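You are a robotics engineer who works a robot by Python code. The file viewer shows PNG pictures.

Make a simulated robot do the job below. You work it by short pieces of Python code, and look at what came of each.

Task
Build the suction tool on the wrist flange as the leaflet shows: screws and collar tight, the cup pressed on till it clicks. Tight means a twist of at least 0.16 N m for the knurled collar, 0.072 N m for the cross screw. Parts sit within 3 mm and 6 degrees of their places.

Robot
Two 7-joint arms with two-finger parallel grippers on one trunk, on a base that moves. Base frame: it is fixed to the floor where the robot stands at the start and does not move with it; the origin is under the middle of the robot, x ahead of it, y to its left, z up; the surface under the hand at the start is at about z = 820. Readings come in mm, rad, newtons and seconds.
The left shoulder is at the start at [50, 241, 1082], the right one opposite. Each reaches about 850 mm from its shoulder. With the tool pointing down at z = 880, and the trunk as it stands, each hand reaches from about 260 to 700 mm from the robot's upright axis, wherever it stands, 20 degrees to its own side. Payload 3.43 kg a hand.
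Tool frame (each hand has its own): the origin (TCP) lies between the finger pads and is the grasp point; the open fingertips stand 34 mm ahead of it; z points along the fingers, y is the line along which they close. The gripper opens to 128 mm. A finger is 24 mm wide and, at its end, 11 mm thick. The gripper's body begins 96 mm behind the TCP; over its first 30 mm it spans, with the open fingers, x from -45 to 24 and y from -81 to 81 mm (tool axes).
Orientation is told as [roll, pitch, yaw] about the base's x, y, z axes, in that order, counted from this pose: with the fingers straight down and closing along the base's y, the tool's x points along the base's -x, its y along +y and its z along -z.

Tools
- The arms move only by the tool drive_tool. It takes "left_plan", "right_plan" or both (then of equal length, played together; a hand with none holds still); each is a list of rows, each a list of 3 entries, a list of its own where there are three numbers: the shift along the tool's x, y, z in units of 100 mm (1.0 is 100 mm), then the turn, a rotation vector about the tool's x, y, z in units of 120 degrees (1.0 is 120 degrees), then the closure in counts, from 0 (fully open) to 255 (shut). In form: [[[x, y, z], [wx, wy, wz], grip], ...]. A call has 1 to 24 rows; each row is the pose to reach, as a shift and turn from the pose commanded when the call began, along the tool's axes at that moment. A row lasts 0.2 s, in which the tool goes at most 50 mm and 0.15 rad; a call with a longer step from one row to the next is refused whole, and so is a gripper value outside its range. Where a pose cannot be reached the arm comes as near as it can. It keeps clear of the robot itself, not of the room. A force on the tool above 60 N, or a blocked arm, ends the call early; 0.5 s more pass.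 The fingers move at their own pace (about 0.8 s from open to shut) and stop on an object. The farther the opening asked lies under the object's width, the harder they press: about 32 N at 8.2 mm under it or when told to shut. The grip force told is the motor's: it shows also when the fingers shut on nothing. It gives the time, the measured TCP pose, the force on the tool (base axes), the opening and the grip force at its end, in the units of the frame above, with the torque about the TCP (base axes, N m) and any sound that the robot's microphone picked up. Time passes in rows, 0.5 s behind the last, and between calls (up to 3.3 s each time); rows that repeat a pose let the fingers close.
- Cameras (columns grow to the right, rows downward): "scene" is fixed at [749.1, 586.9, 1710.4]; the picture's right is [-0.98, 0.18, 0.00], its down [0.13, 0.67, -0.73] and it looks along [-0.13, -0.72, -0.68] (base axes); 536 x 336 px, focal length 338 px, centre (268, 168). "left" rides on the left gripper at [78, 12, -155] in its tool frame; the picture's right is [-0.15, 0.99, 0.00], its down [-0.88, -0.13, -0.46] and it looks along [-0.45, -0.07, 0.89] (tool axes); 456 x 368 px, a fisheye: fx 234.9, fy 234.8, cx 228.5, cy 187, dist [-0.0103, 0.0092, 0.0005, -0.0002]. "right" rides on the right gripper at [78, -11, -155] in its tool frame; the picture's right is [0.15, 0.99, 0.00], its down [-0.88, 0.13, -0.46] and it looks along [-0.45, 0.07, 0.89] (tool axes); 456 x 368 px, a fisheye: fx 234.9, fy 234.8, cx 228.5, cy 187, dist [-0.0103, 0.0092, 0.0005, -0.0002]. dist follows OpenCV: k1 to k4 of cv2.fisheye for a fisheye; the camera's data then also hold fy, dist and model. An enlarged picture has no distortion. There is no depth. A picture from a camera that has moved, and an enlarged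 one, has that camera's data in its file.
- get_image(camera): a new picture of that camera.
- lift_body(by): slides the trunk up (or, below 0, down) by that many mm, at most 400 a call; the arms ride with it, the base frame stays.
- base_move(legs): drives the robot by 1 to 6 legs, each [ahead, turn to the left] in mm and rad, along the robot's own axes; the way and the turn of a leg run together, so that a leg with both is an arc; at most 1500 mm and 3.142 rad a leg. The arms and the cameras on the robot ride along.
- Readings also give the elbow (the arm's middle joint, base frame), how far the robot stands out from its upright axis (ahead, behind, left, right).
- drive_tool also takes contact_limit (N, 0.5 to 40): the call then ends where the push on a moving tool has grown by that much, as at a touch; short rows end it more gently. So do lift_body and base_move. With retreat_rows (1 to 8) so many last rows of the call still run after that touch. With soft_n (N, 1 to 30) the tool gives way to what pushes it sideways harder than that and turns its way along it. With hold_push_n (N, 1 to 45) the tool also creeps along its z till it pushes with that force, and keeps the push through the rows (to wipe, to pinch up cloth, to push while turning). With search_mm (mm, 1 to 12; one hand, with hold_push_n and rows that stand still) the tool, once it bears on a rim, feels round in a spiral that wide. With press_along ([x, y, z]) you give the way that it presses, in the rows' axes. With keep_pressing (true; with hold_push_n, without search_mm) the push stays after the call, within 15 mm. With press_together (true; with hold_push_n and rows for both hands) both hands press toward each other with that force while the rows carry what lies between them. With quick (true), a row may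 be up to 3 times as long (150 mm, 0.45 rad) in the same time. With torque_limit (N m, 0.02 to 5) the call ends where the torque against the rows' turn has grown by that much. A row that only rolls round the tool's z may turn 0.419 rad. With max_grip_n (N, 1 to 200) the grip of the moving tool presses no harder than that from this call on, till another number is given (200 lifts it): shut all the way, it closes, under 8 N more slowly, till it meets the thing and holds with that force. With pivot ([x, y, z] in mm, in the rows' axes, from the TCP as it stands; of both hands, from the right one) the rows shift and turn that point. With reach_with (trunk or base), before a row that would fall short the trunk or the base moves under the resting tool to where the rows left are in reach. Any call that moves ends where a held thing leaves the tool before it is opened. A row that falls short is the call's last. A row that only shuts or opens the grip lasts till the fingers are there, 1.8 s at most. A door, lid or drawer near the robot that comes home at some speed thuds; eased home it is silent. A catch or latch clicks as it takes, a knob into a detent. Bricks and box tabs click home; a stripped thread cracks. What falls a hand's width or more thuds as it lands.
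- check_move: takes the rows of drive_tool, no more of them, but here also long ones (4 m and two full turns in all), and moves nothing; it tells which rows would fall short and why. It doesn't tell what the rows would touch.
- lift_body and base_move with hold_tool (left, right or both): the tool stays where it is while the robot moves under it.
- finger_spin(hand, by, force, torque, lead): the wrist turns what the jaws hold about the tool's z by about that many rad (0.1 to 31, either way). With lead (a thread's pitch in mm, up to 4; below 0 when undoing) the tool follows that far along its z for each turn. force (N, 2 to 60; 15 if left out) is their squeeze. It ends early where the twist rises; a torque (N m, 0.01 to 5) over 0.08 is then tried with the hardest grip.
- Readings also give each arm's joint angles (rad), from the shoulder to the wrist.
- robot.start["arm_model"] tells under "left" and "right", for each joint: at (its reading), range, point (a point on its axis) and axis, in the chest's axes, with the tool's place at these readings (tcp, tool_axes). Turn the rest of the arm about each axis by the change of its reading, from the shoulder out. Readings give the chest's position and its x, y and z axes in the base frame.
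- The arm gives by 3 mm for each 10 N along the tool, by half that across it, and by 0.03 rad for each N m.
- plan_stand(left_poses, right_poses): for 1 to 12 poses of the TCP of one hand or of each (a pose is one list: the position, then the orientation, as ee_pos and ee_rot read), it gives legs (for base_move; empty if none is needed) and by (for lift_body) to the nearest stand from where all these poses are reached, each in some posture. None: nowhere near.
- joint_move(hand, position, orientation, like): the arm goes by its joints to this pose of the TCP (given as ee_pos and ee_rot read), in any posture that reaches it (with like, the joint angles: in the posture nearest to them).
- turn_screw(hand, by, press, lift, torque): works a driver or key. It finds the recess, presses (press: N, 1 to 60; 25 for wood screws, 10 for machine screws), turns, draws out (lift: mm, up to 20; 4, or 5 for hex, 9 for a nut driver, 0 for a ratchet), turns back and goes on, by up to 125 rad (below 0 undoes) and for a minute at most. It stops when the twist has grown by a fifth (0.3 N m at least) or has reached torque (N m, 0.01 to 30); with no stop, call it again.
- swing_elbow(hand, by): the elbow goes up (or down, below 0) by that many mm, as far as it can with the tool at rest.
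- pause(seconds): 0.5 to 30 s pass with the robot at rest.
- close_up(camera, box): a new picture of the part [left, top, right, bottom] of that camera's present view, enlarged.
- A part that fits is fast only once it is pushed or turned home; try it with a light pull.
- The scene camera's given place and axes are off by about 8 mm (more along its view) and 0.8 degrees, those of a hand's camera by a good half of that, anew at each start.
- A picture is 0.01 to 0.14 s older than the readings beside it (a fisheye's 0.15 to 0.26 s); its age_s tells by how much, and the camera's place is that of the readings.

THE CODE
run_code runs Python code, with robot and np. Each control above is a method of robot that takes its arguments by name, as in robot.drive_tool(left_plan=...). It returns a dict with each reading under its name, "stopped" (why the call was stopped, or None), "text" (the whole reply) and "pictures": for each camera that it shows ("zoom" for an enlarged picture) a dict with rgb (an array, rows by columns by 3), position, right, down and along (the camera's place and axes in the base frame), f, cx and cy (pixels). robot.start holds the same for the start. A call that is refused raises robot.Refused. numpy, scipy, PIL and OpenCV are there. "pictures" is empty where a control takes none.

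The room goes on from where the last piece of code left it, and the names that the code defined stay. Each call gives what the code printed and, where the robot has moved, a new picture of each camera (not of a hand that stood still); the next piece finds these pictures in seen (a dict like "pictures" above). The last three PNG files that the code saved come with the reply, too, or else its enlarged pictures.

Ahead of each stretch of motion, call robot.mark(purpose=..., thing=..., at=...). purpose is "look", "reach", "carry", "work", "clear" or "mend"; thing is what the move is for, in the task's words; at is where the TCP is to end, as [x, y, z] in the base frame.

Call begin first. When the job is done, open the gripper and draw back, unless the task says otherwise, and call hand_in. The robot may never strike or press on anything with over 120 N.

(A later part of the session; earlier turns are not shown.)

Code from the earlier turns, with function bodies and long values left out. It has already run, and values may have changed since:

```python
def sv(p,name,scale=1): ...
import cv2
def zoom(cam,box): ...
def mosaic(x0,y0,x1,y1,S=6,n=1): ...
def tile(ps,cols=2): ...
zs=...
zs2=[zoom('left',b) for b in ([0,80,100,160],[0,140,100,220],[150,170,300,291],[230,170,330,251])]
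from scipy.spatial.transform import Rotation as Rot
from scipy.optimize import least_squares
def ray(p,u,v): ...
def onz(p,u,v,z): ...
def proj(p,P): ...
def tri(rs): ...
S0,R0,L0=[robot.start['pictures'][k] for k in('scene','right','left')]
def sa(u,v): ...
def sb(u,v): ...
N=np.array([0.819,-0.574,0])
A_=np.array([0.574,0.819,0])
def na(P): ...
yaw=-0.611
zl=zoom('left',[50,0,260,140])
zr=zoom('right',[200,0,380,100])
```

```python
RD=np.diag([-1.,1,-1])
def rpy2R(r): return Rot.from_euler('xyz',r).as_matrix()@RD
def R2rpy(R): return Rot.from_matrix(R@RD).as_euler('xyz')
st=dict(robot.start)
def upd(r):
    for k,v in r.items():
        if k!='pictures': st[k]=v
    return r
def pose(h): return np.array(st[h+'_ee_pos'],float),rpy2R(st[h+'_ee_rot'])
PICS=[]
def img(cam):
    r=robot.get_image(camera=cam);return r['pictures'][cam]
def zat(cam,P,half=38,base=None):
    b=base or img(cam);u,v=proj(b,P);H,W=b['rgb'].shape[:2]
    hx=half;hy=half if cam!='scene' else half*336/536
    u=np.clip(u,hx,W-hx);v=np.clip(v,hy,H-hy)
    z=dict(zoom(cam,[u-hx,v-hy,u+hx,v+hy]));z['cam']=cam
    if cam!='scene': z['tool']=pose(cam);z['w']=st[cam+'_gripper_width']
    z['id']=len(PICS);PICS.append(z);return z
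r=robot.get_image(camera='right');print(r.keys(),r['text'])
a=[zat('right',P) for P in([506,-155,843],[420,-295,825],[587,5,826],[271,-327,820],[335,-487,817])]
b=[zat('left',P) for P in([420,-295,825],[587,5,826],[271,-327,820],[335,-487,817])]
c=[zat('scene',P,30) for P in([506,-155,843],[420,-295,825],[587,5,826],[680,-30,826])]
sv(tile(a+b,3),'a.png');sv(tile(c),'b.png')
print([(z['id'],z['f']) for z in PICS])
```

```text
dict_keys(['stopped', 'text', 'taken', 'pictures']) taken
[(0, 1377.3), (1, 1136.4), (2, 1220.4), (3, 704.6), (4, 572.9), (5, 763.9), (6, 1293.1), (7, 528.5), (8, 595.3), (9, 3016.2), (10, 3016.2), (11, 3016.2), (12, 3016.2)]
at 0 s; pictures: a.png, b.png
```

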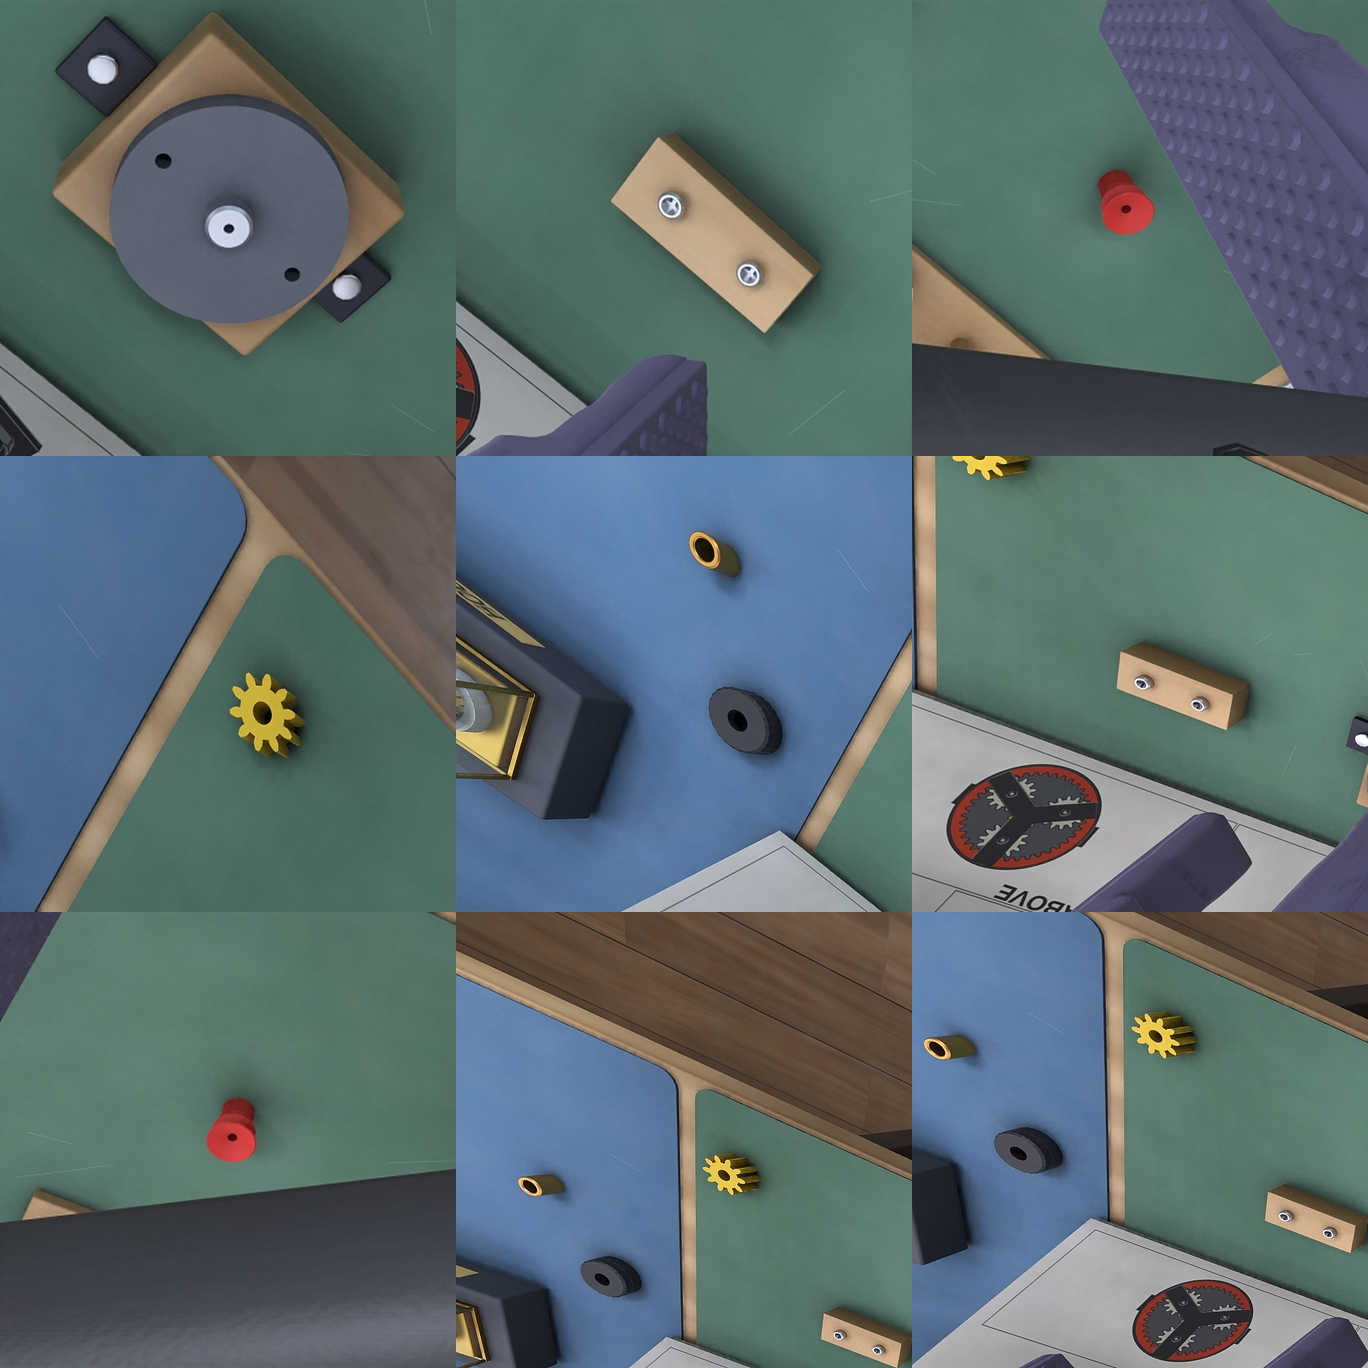

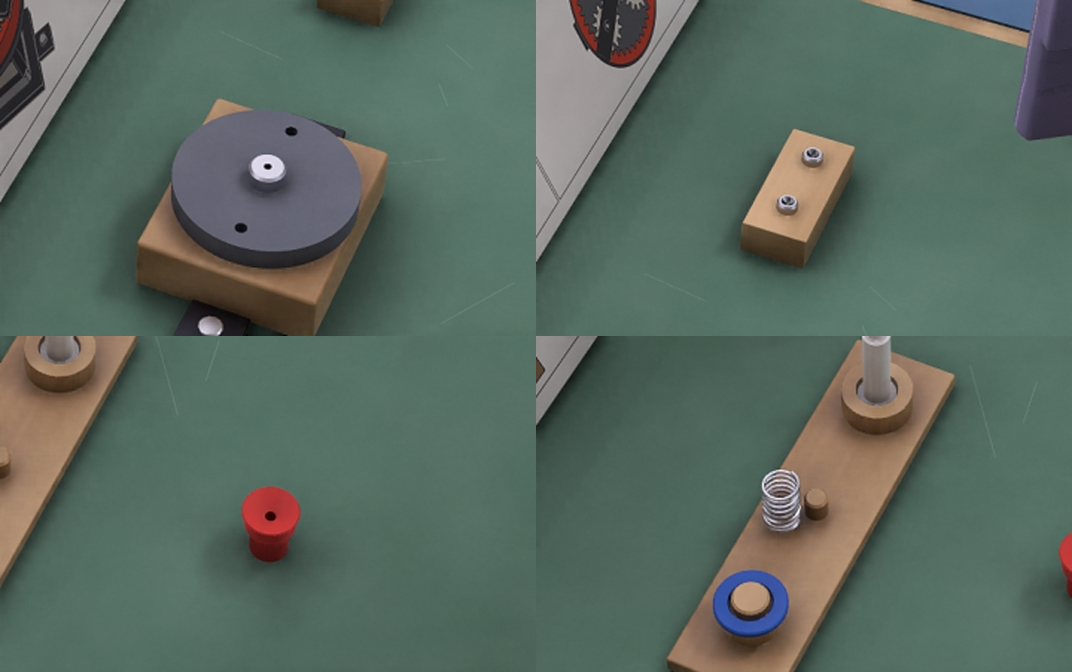

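```python
robot.mark(purpose='reach',thing='blue seal ring (drive up to the bench)',at=[507,0,1196])
r=upd(robot.lift_body(by=100))
r=upd(robot.base_move(legs=[[40,-0.26],[100,0]]))
print(r['text'])
```

```text
t: 4.1
left_ee_pos: [506.6, -1.6, 1194.1]
left_ee_rot: [0.001, 0.0, -0.261]
left_ft_force: [1.1, 0.2, -0.5]
left_ft_torque: [0.01, 0.0, -0.02]
left_gripper_width: 127.9
left_grasp_force: 0.2
left_joint angles: [2.033, 0.569, -1.286, 1.812, 2.115, -1.958, 1.41]
left_elbow: [516.7, 273.2, 1308.7]
right_ee_pos: [485.5, -299.4, 1172.7]
right_ee_rot: [0.0, 0.0, -0.259]
right_ft_force: [0.5, 0.4, 0.3]
right_ft_torque: [-0.01, 0.03, 0.03]
right_gripper_width: 128.0
right_grasp_force: 0.0
right_joint angles: [1.913, 0.649, -1.274, 1.721, -1.192, 2.009, -1.943]
right_elbow: [310.4, -503.9, 1274.1]
trunk travel left (down, up): [-353.0, 48.0]
robot x, y, heading: [135.2, -30.9, -0.256]
stands out: [452.0, 280.0, 457.0, 481.0]
chest position: [136.0, -30.1, 1181.3]
chest axes: [[0.9663, -0.2573, -0.0006], [0.2573, 0.9663, 0.0], [0.0006, -0.0002, 1.0]]
at 4 s; pictures: scene, right, left
```

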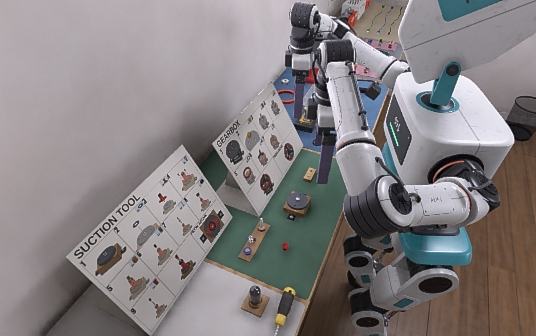

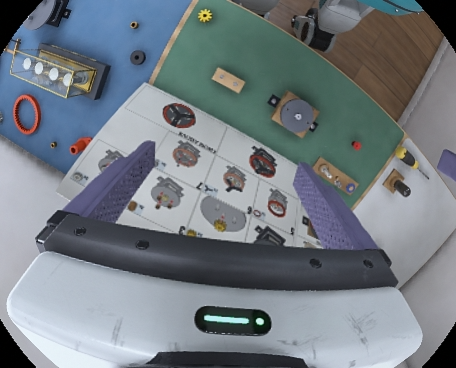

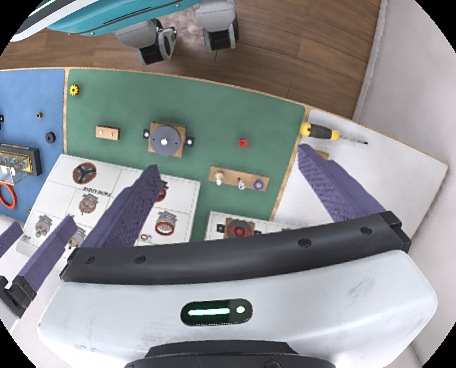

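```python
S1,R1,L1=seen['scene'],seen['right'],seen['left']
a=[zat('right',P) for P in([506,-155,843],[420,-295,825],[640,-10,826],[271,-327,820],[335,-487,817],[496,-668,840])]
b=[zat('left',P) for P in([506,-155,843],[420,-295,825],[640,-10,826],[271,-327,820],[335,-487,817],[660,240,820])]
sv(tile(a,3),'a.png');sv(tile(b,3),'b.png')
print([(z['id'],z['f']) for z in a+b])
c=[zoom('scene',[340,70,400,108]),zoom('left',[340,120,380,160]),zoom('right',[0,0,90,80]),zoom('right',[0,70,80,170]),zoom('left',[0,60,70,150]),zoom('left',[0,150,70,240])]
sv(tile(c,3),'c.png')
```

```text
[(13, 1142.7), (14, 1105.9), (15, 995.2), (16, 830.0), (17, 794.1), (18, 804.1), (19, 1211.5), (20, 913.6), (21, 1352.5), (22, 621.2), (23, 607.5), (24, 968.4)]
at 4 s; pictures: a.png, b.png, c.png
```

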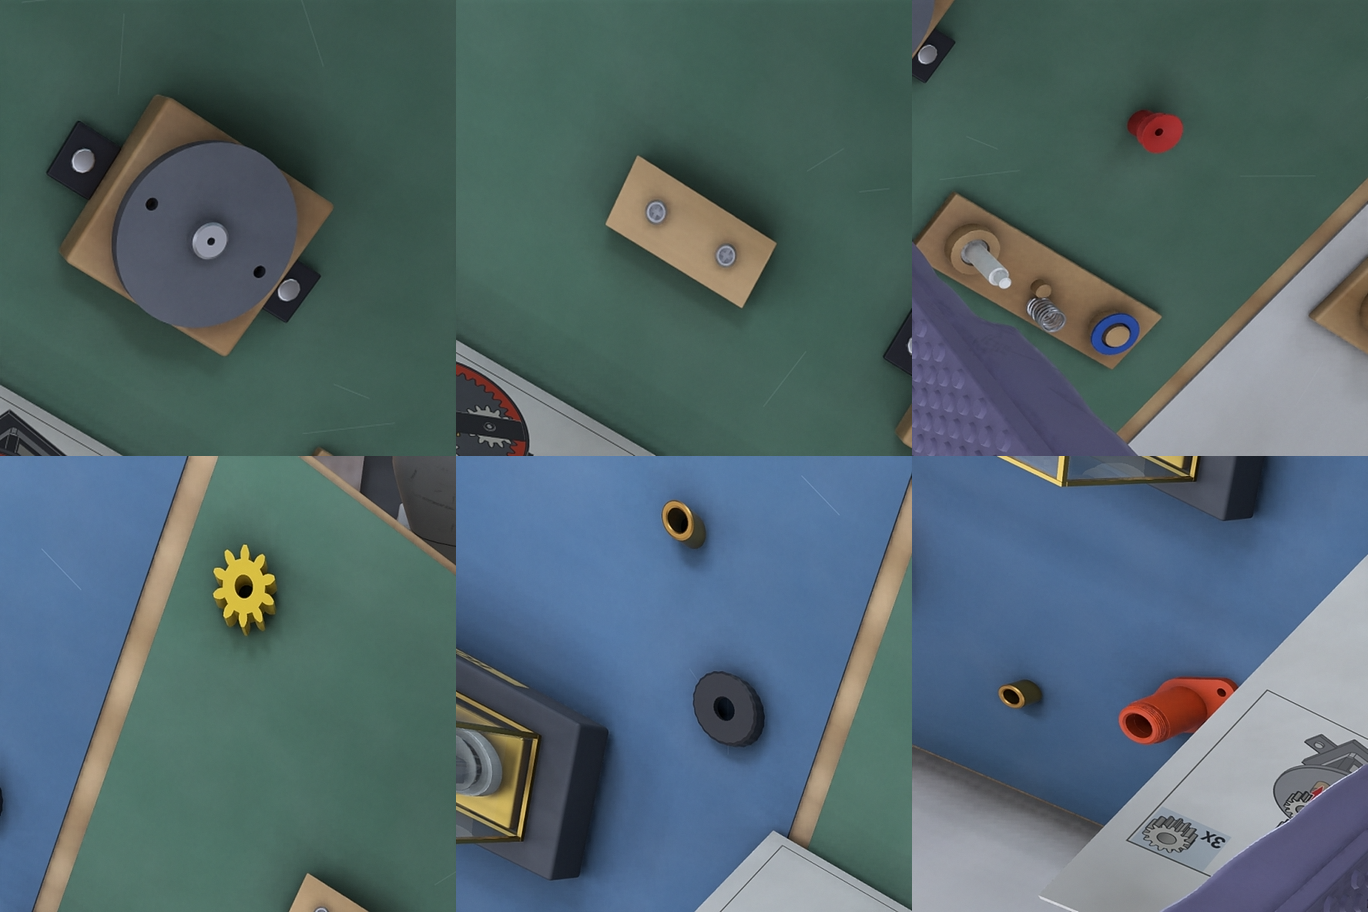

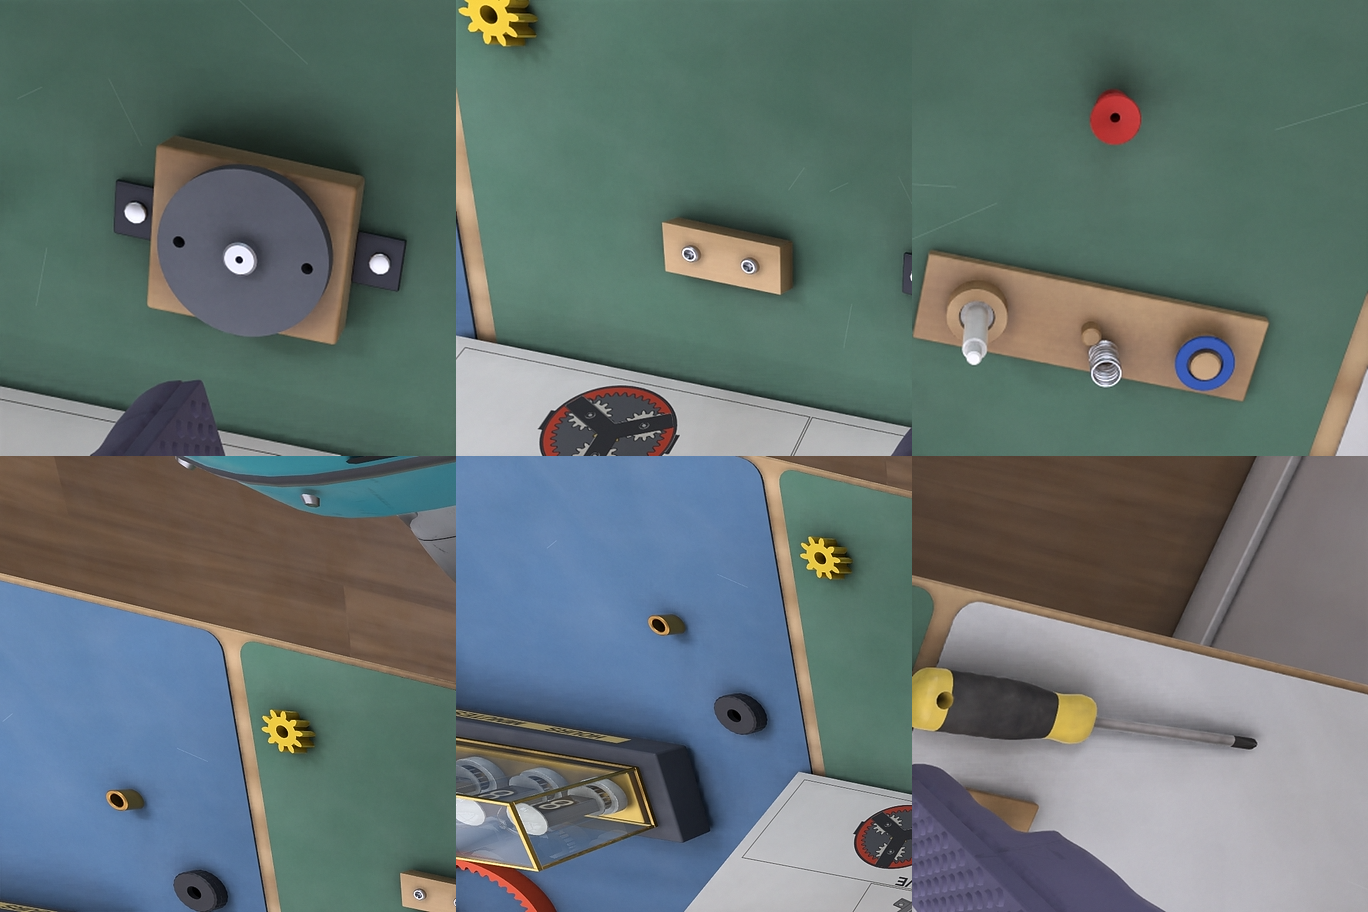

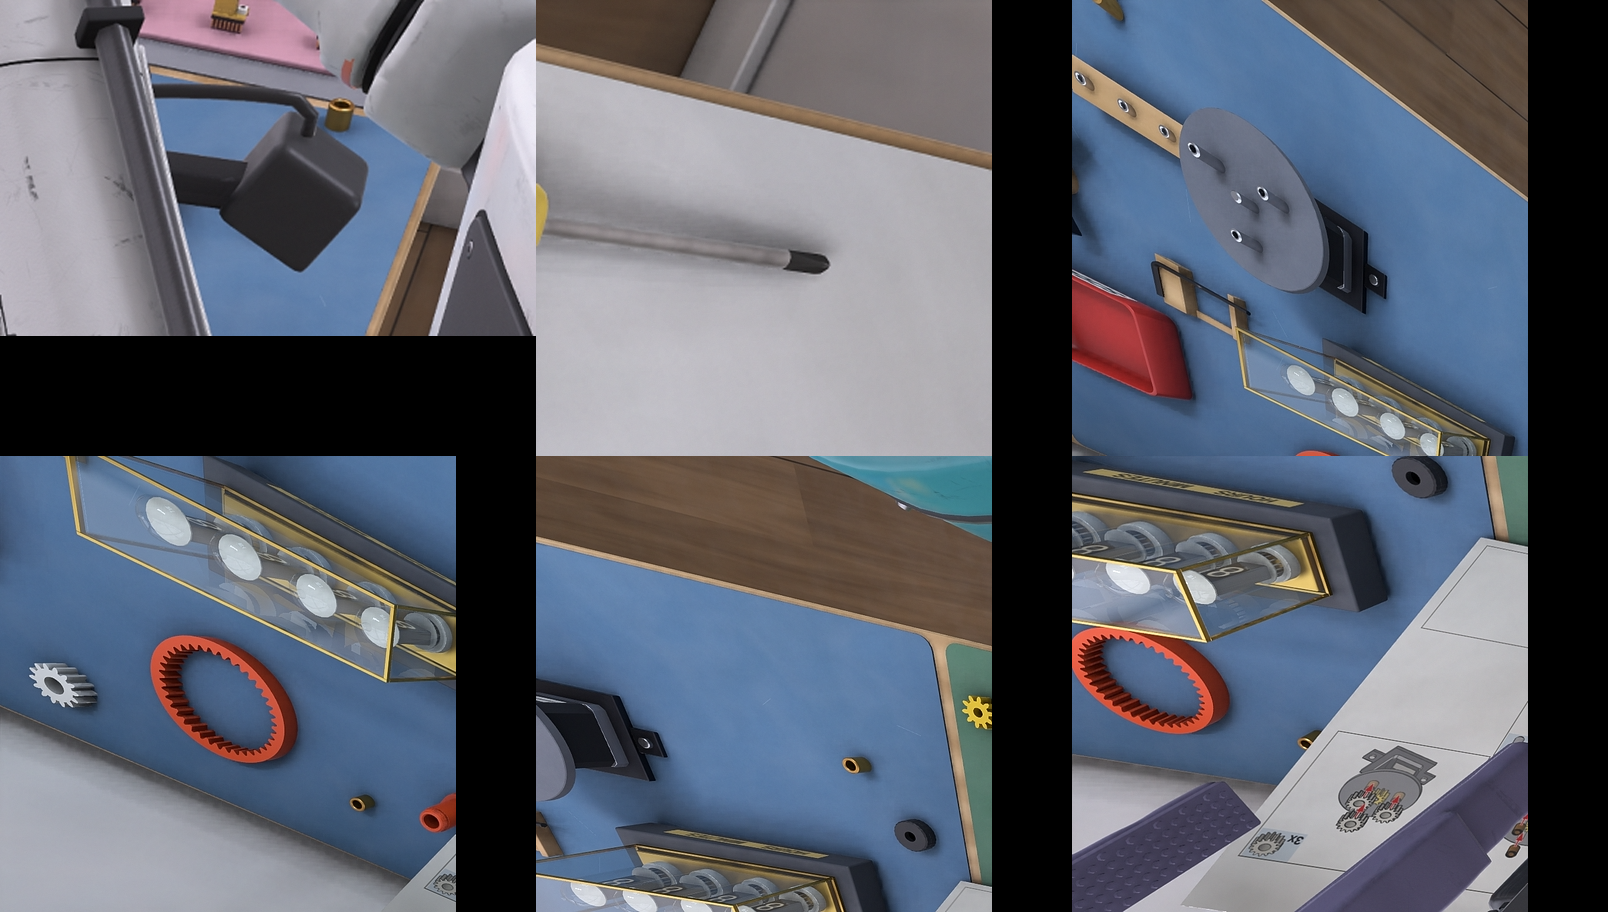

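```python
from scipy import ndimage as ndi
def blob(z,u,v,rad=12,dark=True,frac=0.5):
    g=z['rgb'].astype(float).max(2) if dark else z['rgb'].astype(float).min(2)
    x0,y0=max(int(u)-rad,0),max(int(v)-rad,0)
    s=g[y0:int(v)+rad+1,x0:int(u)+rad+1];K=4
    s=cv2.resize(s,None,fx=K,fy=K,interpolation=cv2.INTER_CUBIC)
    if not dark: s=-s
    yy,xx=np.mgrid[:s.shape[0],:s.shape[1]];X=x0+(xx+.5)/K;Y=y0+(yy+.5)/K
    d=np.hypot(X-u,Y-v)
    lo=np.percentile(s[d<3],30);hi=np.median(s[(d>rad-2)&(d<rad)])
    m=ndi.binary_fill_holes((s<lo+(hi-lo)*frac)&(d<rad))
    lab,n=ndi.label(m);k=lab[m][np.argmin(d[m])];m=lab==k
    return X[m].mean(),Y[m].mean(),np.sqrt(m.sum()/np.pi)/K
OBS=[]
def add(i,name,u,v,rad=None,sig=0.5,frac=0.5,dark=True):
    z=PICS[i];W,H=z['rgb'].shape[1],z['rgb'].shape[0];u%=W;v%=H
    if rad:
        u2,v2,rr=blob(z,u,v,rad,dark,frac)
        if np.hypot(u2-u,v2-v)>2.5: print('moved',i,name,u,v,u2,v2,rr)
        u,v=u2,v2
    else: u+=.3;v+=.3;sig=max(sig,1)
    OBS[:]=[o for o in OBS if not(o[0]==i and o[1]==name)]
    OBS.append((i,name,u,v,sig))
for i,sp,h1,h2,t1,t2 in [(0,(229,229),(163,161),(292,274),(102,70),(346,287)),(9,(267,166),(291,131),(241,228),None,(210,326)),(13,(211,241),(152,204),(259,272),(83,160),(289,290)),(19,(239,260),(179,242),(307,269),(135,213),(379,264))]:
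    add(i,'sp',*sp,9);add(i,'h1',*h1,13,frac=.6);add(i,'h2',*h2,13,frac=.6)
    if t1: add(i,'t1',*t1,sig=1.5)
    add(i,'t2',*t2,sig=1.5)
for i,s1,s2 in [(1,(670,206),(748,274)),(5,(1142,683),(1198,705)),(10,(813,154),(788,202)),(14,(656,212),(726,256)),(20,(689,254),(748,267))]:
    add(i,'s1',*s1);add(i,'s2',*s2)
for i,c in [(2,(1126,209)),(6,(232,1137)),(11,(270,516)),(15,(1159,132)),(21,(1115,118))]: add(i,'cup',*c,10)
for i,c in [(3,(262,713)),(7,(724,1175)),(16,(243,586)),(22,(282,732))]: add(i,'gear',*c)
for i,c,b_ in [(4,(737,720),(704,550)),(8,(1018,1153),(936,1048)),(17,(724,708),(678,520)),(23,(734,715),(658,625))]: add(i,'collar',*c);add(i,'bush',*b_)
for i,pg,se in [(12,(816,499),(750,599)),(15,(1043,290),(1118,336)),(21,(1090,336),(1206,367))]: add(i,'peg',*pg);add(i,'sealpeg',*se)
add(15,'pl',1005,283);add(21,'pl',974,358)
add(18,'hous',1139,723)
def addpic(z,cam,tool=None):
    z=dict(z);z['cam']=cam;z['id']=len(PICS)
    if tool is not None: z['tool']=tool
    PICS.append(z);return z['id']
i=addpic(zs[1],'right',PICS[0]['tool']);add(i,'hous',556,296)
iS=addpic(S0,'scene')
for n,uv in dict(collar=sb(340,607),bush=sb(445,596),gear=sb(506,741),pl=sa(339,414)).items(): OBS.append((iS,n,uv[0],uv[1],0.25))
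CAL={c:np.zeros(6) for c in('scene','left','right')}
def corr(z,cal=None,dp=None):
    cal=(cal or CAL)[z['cam']]
    Rc=np.array([z['right'],z['down'],z['along']]).T
    U,_,Vt=np.linalg.svd(Rc);Rc=U@Vt
    p=z['position']+Rc@cal[:3];Rc=Rc@Rot.from_rotvec(cal[3:]).as_matrix()
    if dp is not None:
        Q=Rot.from_rotvec(dp[3:]).as_matrix();t=z['tool'][0];p=t+dp[:3]+Q@(p-t);Rc=Q@Rc
    o=dict(z);o.update(position=p,right=Rc[:,0],down=Rc[:,1],along=Rc[:,2]);return o
PT={};DP={}
def pkey(z): return (z['cam'],)+tuple(np.round(z['position'],1))
def BA(sp=0.4,sr=0.001,verbose=True):
    names=sorted({o[1] for o in OBS if len({pkey(PICS[q[0]]) for q in OBS if q[1]==o[1]})>1})
    obs=[o for o in OBS if o[1] in names]
    keys=sorted({pkey(PICS[o[0]]) for o in obs if PICS[o[0]]['cam']!='scene'})
    cams=['scene','left','right']
    P0=[tri([ray(corr(PICS[o[0]]),o[2],o[3]) for o in obs if o[1]==n])[0] for n in names]
    x0=np.r_[np.concatenate([CAL[c] for c in cams]),np.zeros(6*len(keys)),np.ravel(P0)]
    pri=np.r_[[6,6,10,.01,.01,.01],[3,3,4,.006,.006,.006]*2,([sp]*3+[sr]*3)*len(keys)]
    ids=sorted({o[0] for o in obs})
    def un(x): return {c:x[6*k:6*k+6] for k,c in enumerate(cams)},{c:x[18+6*k:24+6*k] for k,c in enumerate(keys)},dict(zip(names,x[len(pri):].reshape(-1,3)))
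    def f(x):
        cal,dp,P=un(x);Z={i:corr(PICS[i],cal,dp.get(pkey(PICS[i]))) for i in ids}
        return np.r_[np.concatenate([(proj(Z[o[0]],P[o[1]])-o[2:4])/o[4] for o in obs]),x[:len(pri)]/pri]
    s=least_squares(f,x0,x_scale=np.r_[pri,np.ones(3*len(names))],loss='soft_l1',f_scale=2)
    cal,dp,P=un(s.x);CAL.update(cal);PT.update(P);DP.update(dp)
    sd=np.sqrt(np.diag(np.linalg.inv(s.jac.T@s.jac)));cs,_,Ps=un(sd)
    res=s.fun[:2*len(obs)].reshape(-1,2)
    print('rms',res.std(),'bad',[(o[0],o[1],r_.round(1)) for o,r_ in zip(obs,res) if np.abs(r_).max()>2.5])
    if verbose:
        for c in cams: print(c,cal[c][:3],cal[c][3:]*1000,'sd',cs[c][:3],cs[c][3:]*1000)
        for n in names: print(n,P[n],na(P[n])[:2],Ps[n])
        for k in keys: print(k[0],np.array(k[1:]),dp[k][:3],dp[k][3:]*1000)
BA()
```

```text
rms 0.3191649976349894 bad []
scene [-3.71  1.53  7.47] [7.86 9.07 2.69] sd [4.51 4.32 5.23] [4.09 3.81 4.42]
left [-2.95 -0.92 -4.52] [11.34  5.65 -1.81] sd [2.28 2.27 2.85] [4.   3.98 2.8 ]
right [-0.83 -0.09  1.69] [-1.18  2.68 -1.71] sd [1.92 1.98 3.02] [3.38 3.73 2.81]
bush [ 255.59 -474.6   830.01] [ 481.75 -241.99] [2.28 2.03 4.52]
collar [ 331.42 -477.82  827.68] [ 545.7 -201.1] [2.42 2.08 4.47]
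cup [581.43   3.96 830.53] [473.91 336.98] [2.89 2.88 3.44]
gear [ 268.78 -323.29  828.11] [ 405.7  -110.49] [2.14 1.85 4.13]
h1 [ 485.1  -177.36  847.09] [499.1  133.18] [2.56 2.27 3.59]
h2 [ 516.51 -133.32  847.12] [499.54 187.29] [2.64 2.41 3.52]
hous [ 500.04 -675.74  863.4 ] [ 797.41 -266.41] [3.28 3.82 5.59]
peg [668.13 -41.34 825.15] [570.93 349.65] [3.13 2.99 3.55]
pl [639.55 -81.91 867.81] [570.81 300.02] [2.99 2.76 3.49]
s1 [ 406.45 -304.51  833.05] [507.67 -16.09] [2.42 2.   3.92]
s2 [ 425.11 -278.58  832.86] [508.07  15.86] [2.46 2.06 3.86]
sealpeg [697.56  -0.1  832.93] [571.36 400.32] [3.22 3.13 3.52]
sp [ 500.81 -155.38  854.04] [499.35 160.21] [2.59 2.33 3.54]
t1 [ 469.27 -199.33  819.89] [498.74 106.11] [2.6  2.27 3.92]
t2 [ 532.17 -111.22  819.7 ] [499.69 214.38] [2.75 2.55 3.63]
left [ 273.9  136.3 1250.5] [ 0.19  0.16 -0.22] [ 1.25 -0.45  0.65]
left [ 436.1   30.4 1349.2] [-0.29 -0.13  0.25] [-0.73  0.91 -0.5 ]
right [ 328.6 -180.3 1227.3] [ 0.02 -0.25 -0.21] [-0.08 -0.1  -0.47]
right [ 406.1 -290.8 1326.1] [0.05 0.23 0.19] [0.16 0.03 0.56]
at 4 s; pictures: none, as the robot has not moved
```

```python
hh=onz(corr(PICS[18]),1222-912,692-456,819);d=hh-PT['hous'];print(hh,d,np.degrees(np.arctan2(d[1],d[0])))
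Sc=corr(PICS[iS]);c18=corr(PICS[18])
print('leaf top R',na(tri([ray(Sc,*sb(69,247)),ray(c18,1040-912,898-456)])[0]))
print('leaf bot R',na(tri([ray(Sc,*sb(260,635)),ray(corr(PICS[17]),777-456,831-456)])[0]))
print('back edge',na(onz(c18,0,747-456,814)),na(onz(c18,1100-912,826-456,814)))
print('clock top',na(tri([ray(Sc,*sb(238,388)),ray(corr(PICS[23]),538-456,868-456)])[0]),na(tri([ray(Sc,*sb(314,402)),ray(corr(PICS[23]),511-456,803-456)])[0]))
def W(n,a,z): return n*N+a*A_+np.array([0,0,z])
def Ry(yaw): return rpy2R([0,0,yaw])
def g(w): return int(np.clip(round((128-w)/128*255),0,255))
GR={'left':0,'right':0}
def mkpath(h,wps,start=None):
    p0,R0_=start or pose(h)
    P=[p0];Rs=[R0_]
    for p,R in wps: P.append(np.array(p,float));Rs.append(Rs[-1] if R is None else R)
    P=np.array(P);V=np.array([Rot.from_matrix(R0_.T@R).as_rotvec() for R in Rs])
    for k in range(1,len(V)):
        nv=np.linalg.norm(V[k])
        if nv>1:
            alt=V[k]*(1-2*np.pi/nv)
            if np.linalg.norm(alt-V[k-1])<np.linalg.norm(V[k]-V[k-1]): V[k]=alt
    return np.c_[(P-p0)@R0_,V]
def plen(X,step,rs): d=np.diff(X,axis=0);return np.maximum(np.maximum(np.linalg.norm(d[:,:3],axis=1)/step,np.linalg.norm(d[:,3:],axis=1)/rs),1e-6)
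def sample(X,n,step,rs,ease=True):
    s=np.r_[0,np.cumsum(plen(X,step,rs))];w=np.ones(n)
    if ease and n>=4: w[0]=w[-1]=.5
    t=np.cumsum(w)/w.sum()*s[-1]
    return np.array([np.interp(t,s,X[:,k]) for k in range(6)]).T
def plans(left=None,right=None,gl=None,gr=None,step=42,rs=0.14,ease=True):
    X={h:mkpath(h,w) for h,w in(('left',left),('right',right)) if w}
    L=max(plen(x,step,rs).sum() for x in X.values());n=int(np.ceil(L-1e-6))
    if ease and n>=3: n+=1
    n=max(n,1);out={}
    for h,x in X.items():
        gg={'left':gl,'right':gr}[h];gg=GR[h] if gg is None else gg
        out[h+'_plan']=[[(r[:3]/100).tolist(),(r[3:]/np.radians(120)).tolist(),gg] for r in sample(x,n,step,rs,ease)]
    return out
def show(r,hs=('left','right')):
    print('t',r.get('t'),'stopped',r['stopped'])
    for h in hs:
        print(h,np.array(st[h+'_ee_pos']),'rot',st[h+'_ee_rot'].tolist() if hasattr(st[h+'_ee_rot'],'tolist') else st[h+'_ee_rot'],'F',st[h+'_ft_force'],'T',st[h+'_ft_torque'],'w',st[h+'_gripper_width'],'gf',st[h+'_grasp_force'],'q',st[h+'_joint angles'],'elb',st[h+'_elbow'])
    for l in r['text'].split('\n'):
        if not l.startswith(('t:','left_','right_','trunk travel','stands out','chest axes')): print('  |',l)
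def drive(p,quiet=False,**kw):
    r=upd(robot.drive_tool(**p,**kw))
    for k in p: GR[k[:-5]]=p[k][-1][2]
    if not quiet or r['stopped']: show(r,[k[:-5] for k in p])
    return r
def go(left=None,right=None,gl=None,gr=None,step=42,rs=.14,ease=True,**kw): return drive(plans(left,right,gl,gr,step,rs,ease),**kw)
def chk(left=None,right=None,**kw):
    p=plans(left,right,**kw);print(len(list(p.values())[0]),'rows:',robot.check_move(**p)['text'])
chk(left=[([697.6,0,960],Ry(-.26)),([697.6,0,862],None)])
for y in(-.611,-1.0,-1.4,-2.0,-.2):
    chk(right=[(W(700,-285,1130),Ry(y)),(W(797,-275,1000),None),(W(797,-266,875),None)])
```

```text
[ 495.18 -651.59  819.  ] [ -4.86  24.15 -44.4 ] 101.3749980593669
leaf top R [ 740.48 -164.61 1079.53]
leaf bot R [ 590.33 -161.51  817.39]
back edge [ 917.43 -423.32  814.  ] [ 918.24 -306.59  814.  ]
clock top [ 657.14 -275.95  933.86] [ 596.83 -261.03  946.05]
11 rows: every row is in reach
17 rows: every row is in reach
17 rows: every row is in reach
17 rows: every row is in reach
21 rows: every row is in reach
17 rows: right hand would fall short: row 10, 11, 12, 13, 14, 15, 16, 17 (row 10: joint 6, 7 at its end (1 is at the shoulder); short by 35.0 mm and 0.017 rad; another posture of the arm reaches the last pose; with reach_with the robot looks for a place from which the rows are in reach)
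at 4 s; pictures: scene
```

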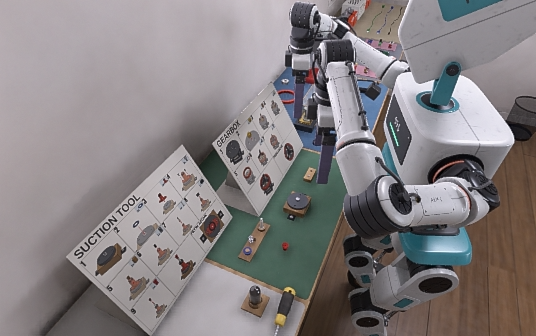

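```python
chk(right=[([501,-155,1000],Ry(-1.42)),([501,-155,900],None)])
robot.mark(purpose='reach',thing='blue seal ring (left hand); red housing (right hand)',at=[697.6,0,862])
r=go(left=[([640,0,1060],Ry(-.45)),([697.6,0,950],Ry(-.611))],right=[(W(690,-270,1160),Ry(-.611)),(W(785,-278,1090),None),(W(797,-275,1000),None)],gl=g(40),gr=g(50))
```

```text
12 rows: every row is in reach
t 7.3 stopped None
left [697.3   1.3 950.1] rot [0.001, -0.001, -0.614] F [0.4, -0.5, 0.0] T [0.0, -0.03, -0.01] w 40.7 gf 0.0 q [1.662, 0.552, -1.696, 1.412, 1.658, -1.508, 0.499] elb [549.0, 260.4, 1201.8]
right [ 495.4 -683.5  997.7] rot [-0.001, 0.003, -0.612] F [0.8, -0.4, 0.3] T [-0.03, 0.03, -0.02] w 50.1 gf 0.0 q [1.876, 1.04, -1.916, 1.002, -1.398, 1.587, -2.855] elb [220.1, -566.9, 1226.4]
  | left joints allow a turn about the tool's z of: [3.491, -2.443]
  | right joints allow a turn about the tool's z of: [5.934, -0.175]
  | robot x, y, heading: [135.6, -31.0, -0.256]
  | chest position: [136.0, -30.0, 1180.8]
at 7 s; pictures: scene, right, left
```

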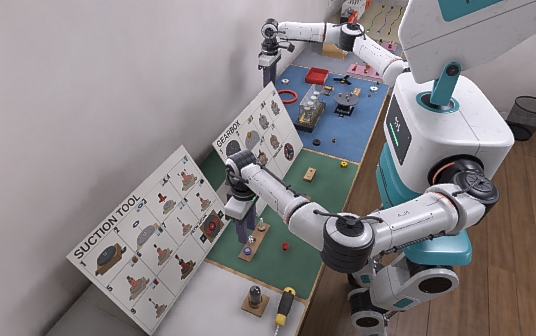

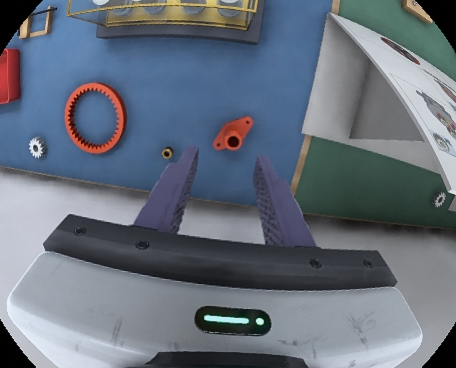

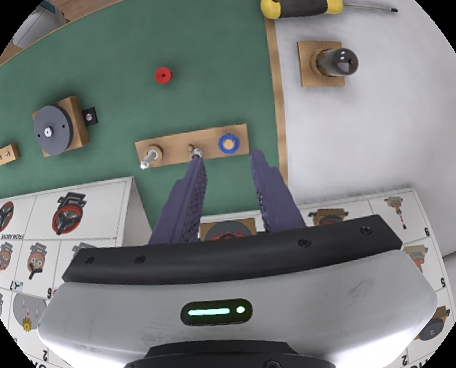

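```python
S2,R2,L2=seen['scene'],seen['right'],seen['left']
sv(mosaic(270,25,410,150),'a.png',1.5)
c=[zoom('right',[380,160,456,236]),zoom('right',[290,130,390,230]),zoom('right',[380,0,456,76]),zoom('right',[0,110,80,190]),zoom('right',[0,0,100,100]),zoom('left',[120,170,200,250])]
sv(tile(c,3),'b.png')
a=[zat('left',P,hf) for P,hf in((PT['sealpeg'],45),(PT['sp'],45),(PT['cup'],38),(W(571,320,850),38))]+[zat('right',PT['hous'],50)]+[zat('scene',PT['sealpeg']+[0,0,45],45)]
print([(z['id'],z['f']) for z in a]);sv(tile(a,3),'c.png')
```

```text
[(27, 1114.9), (28, 471.5), (29, 926.0), (30, 1220.4), (31, 985.7), (32, 2010.8)]
at 7 s; pictures: a.png, b.png, c.png
```

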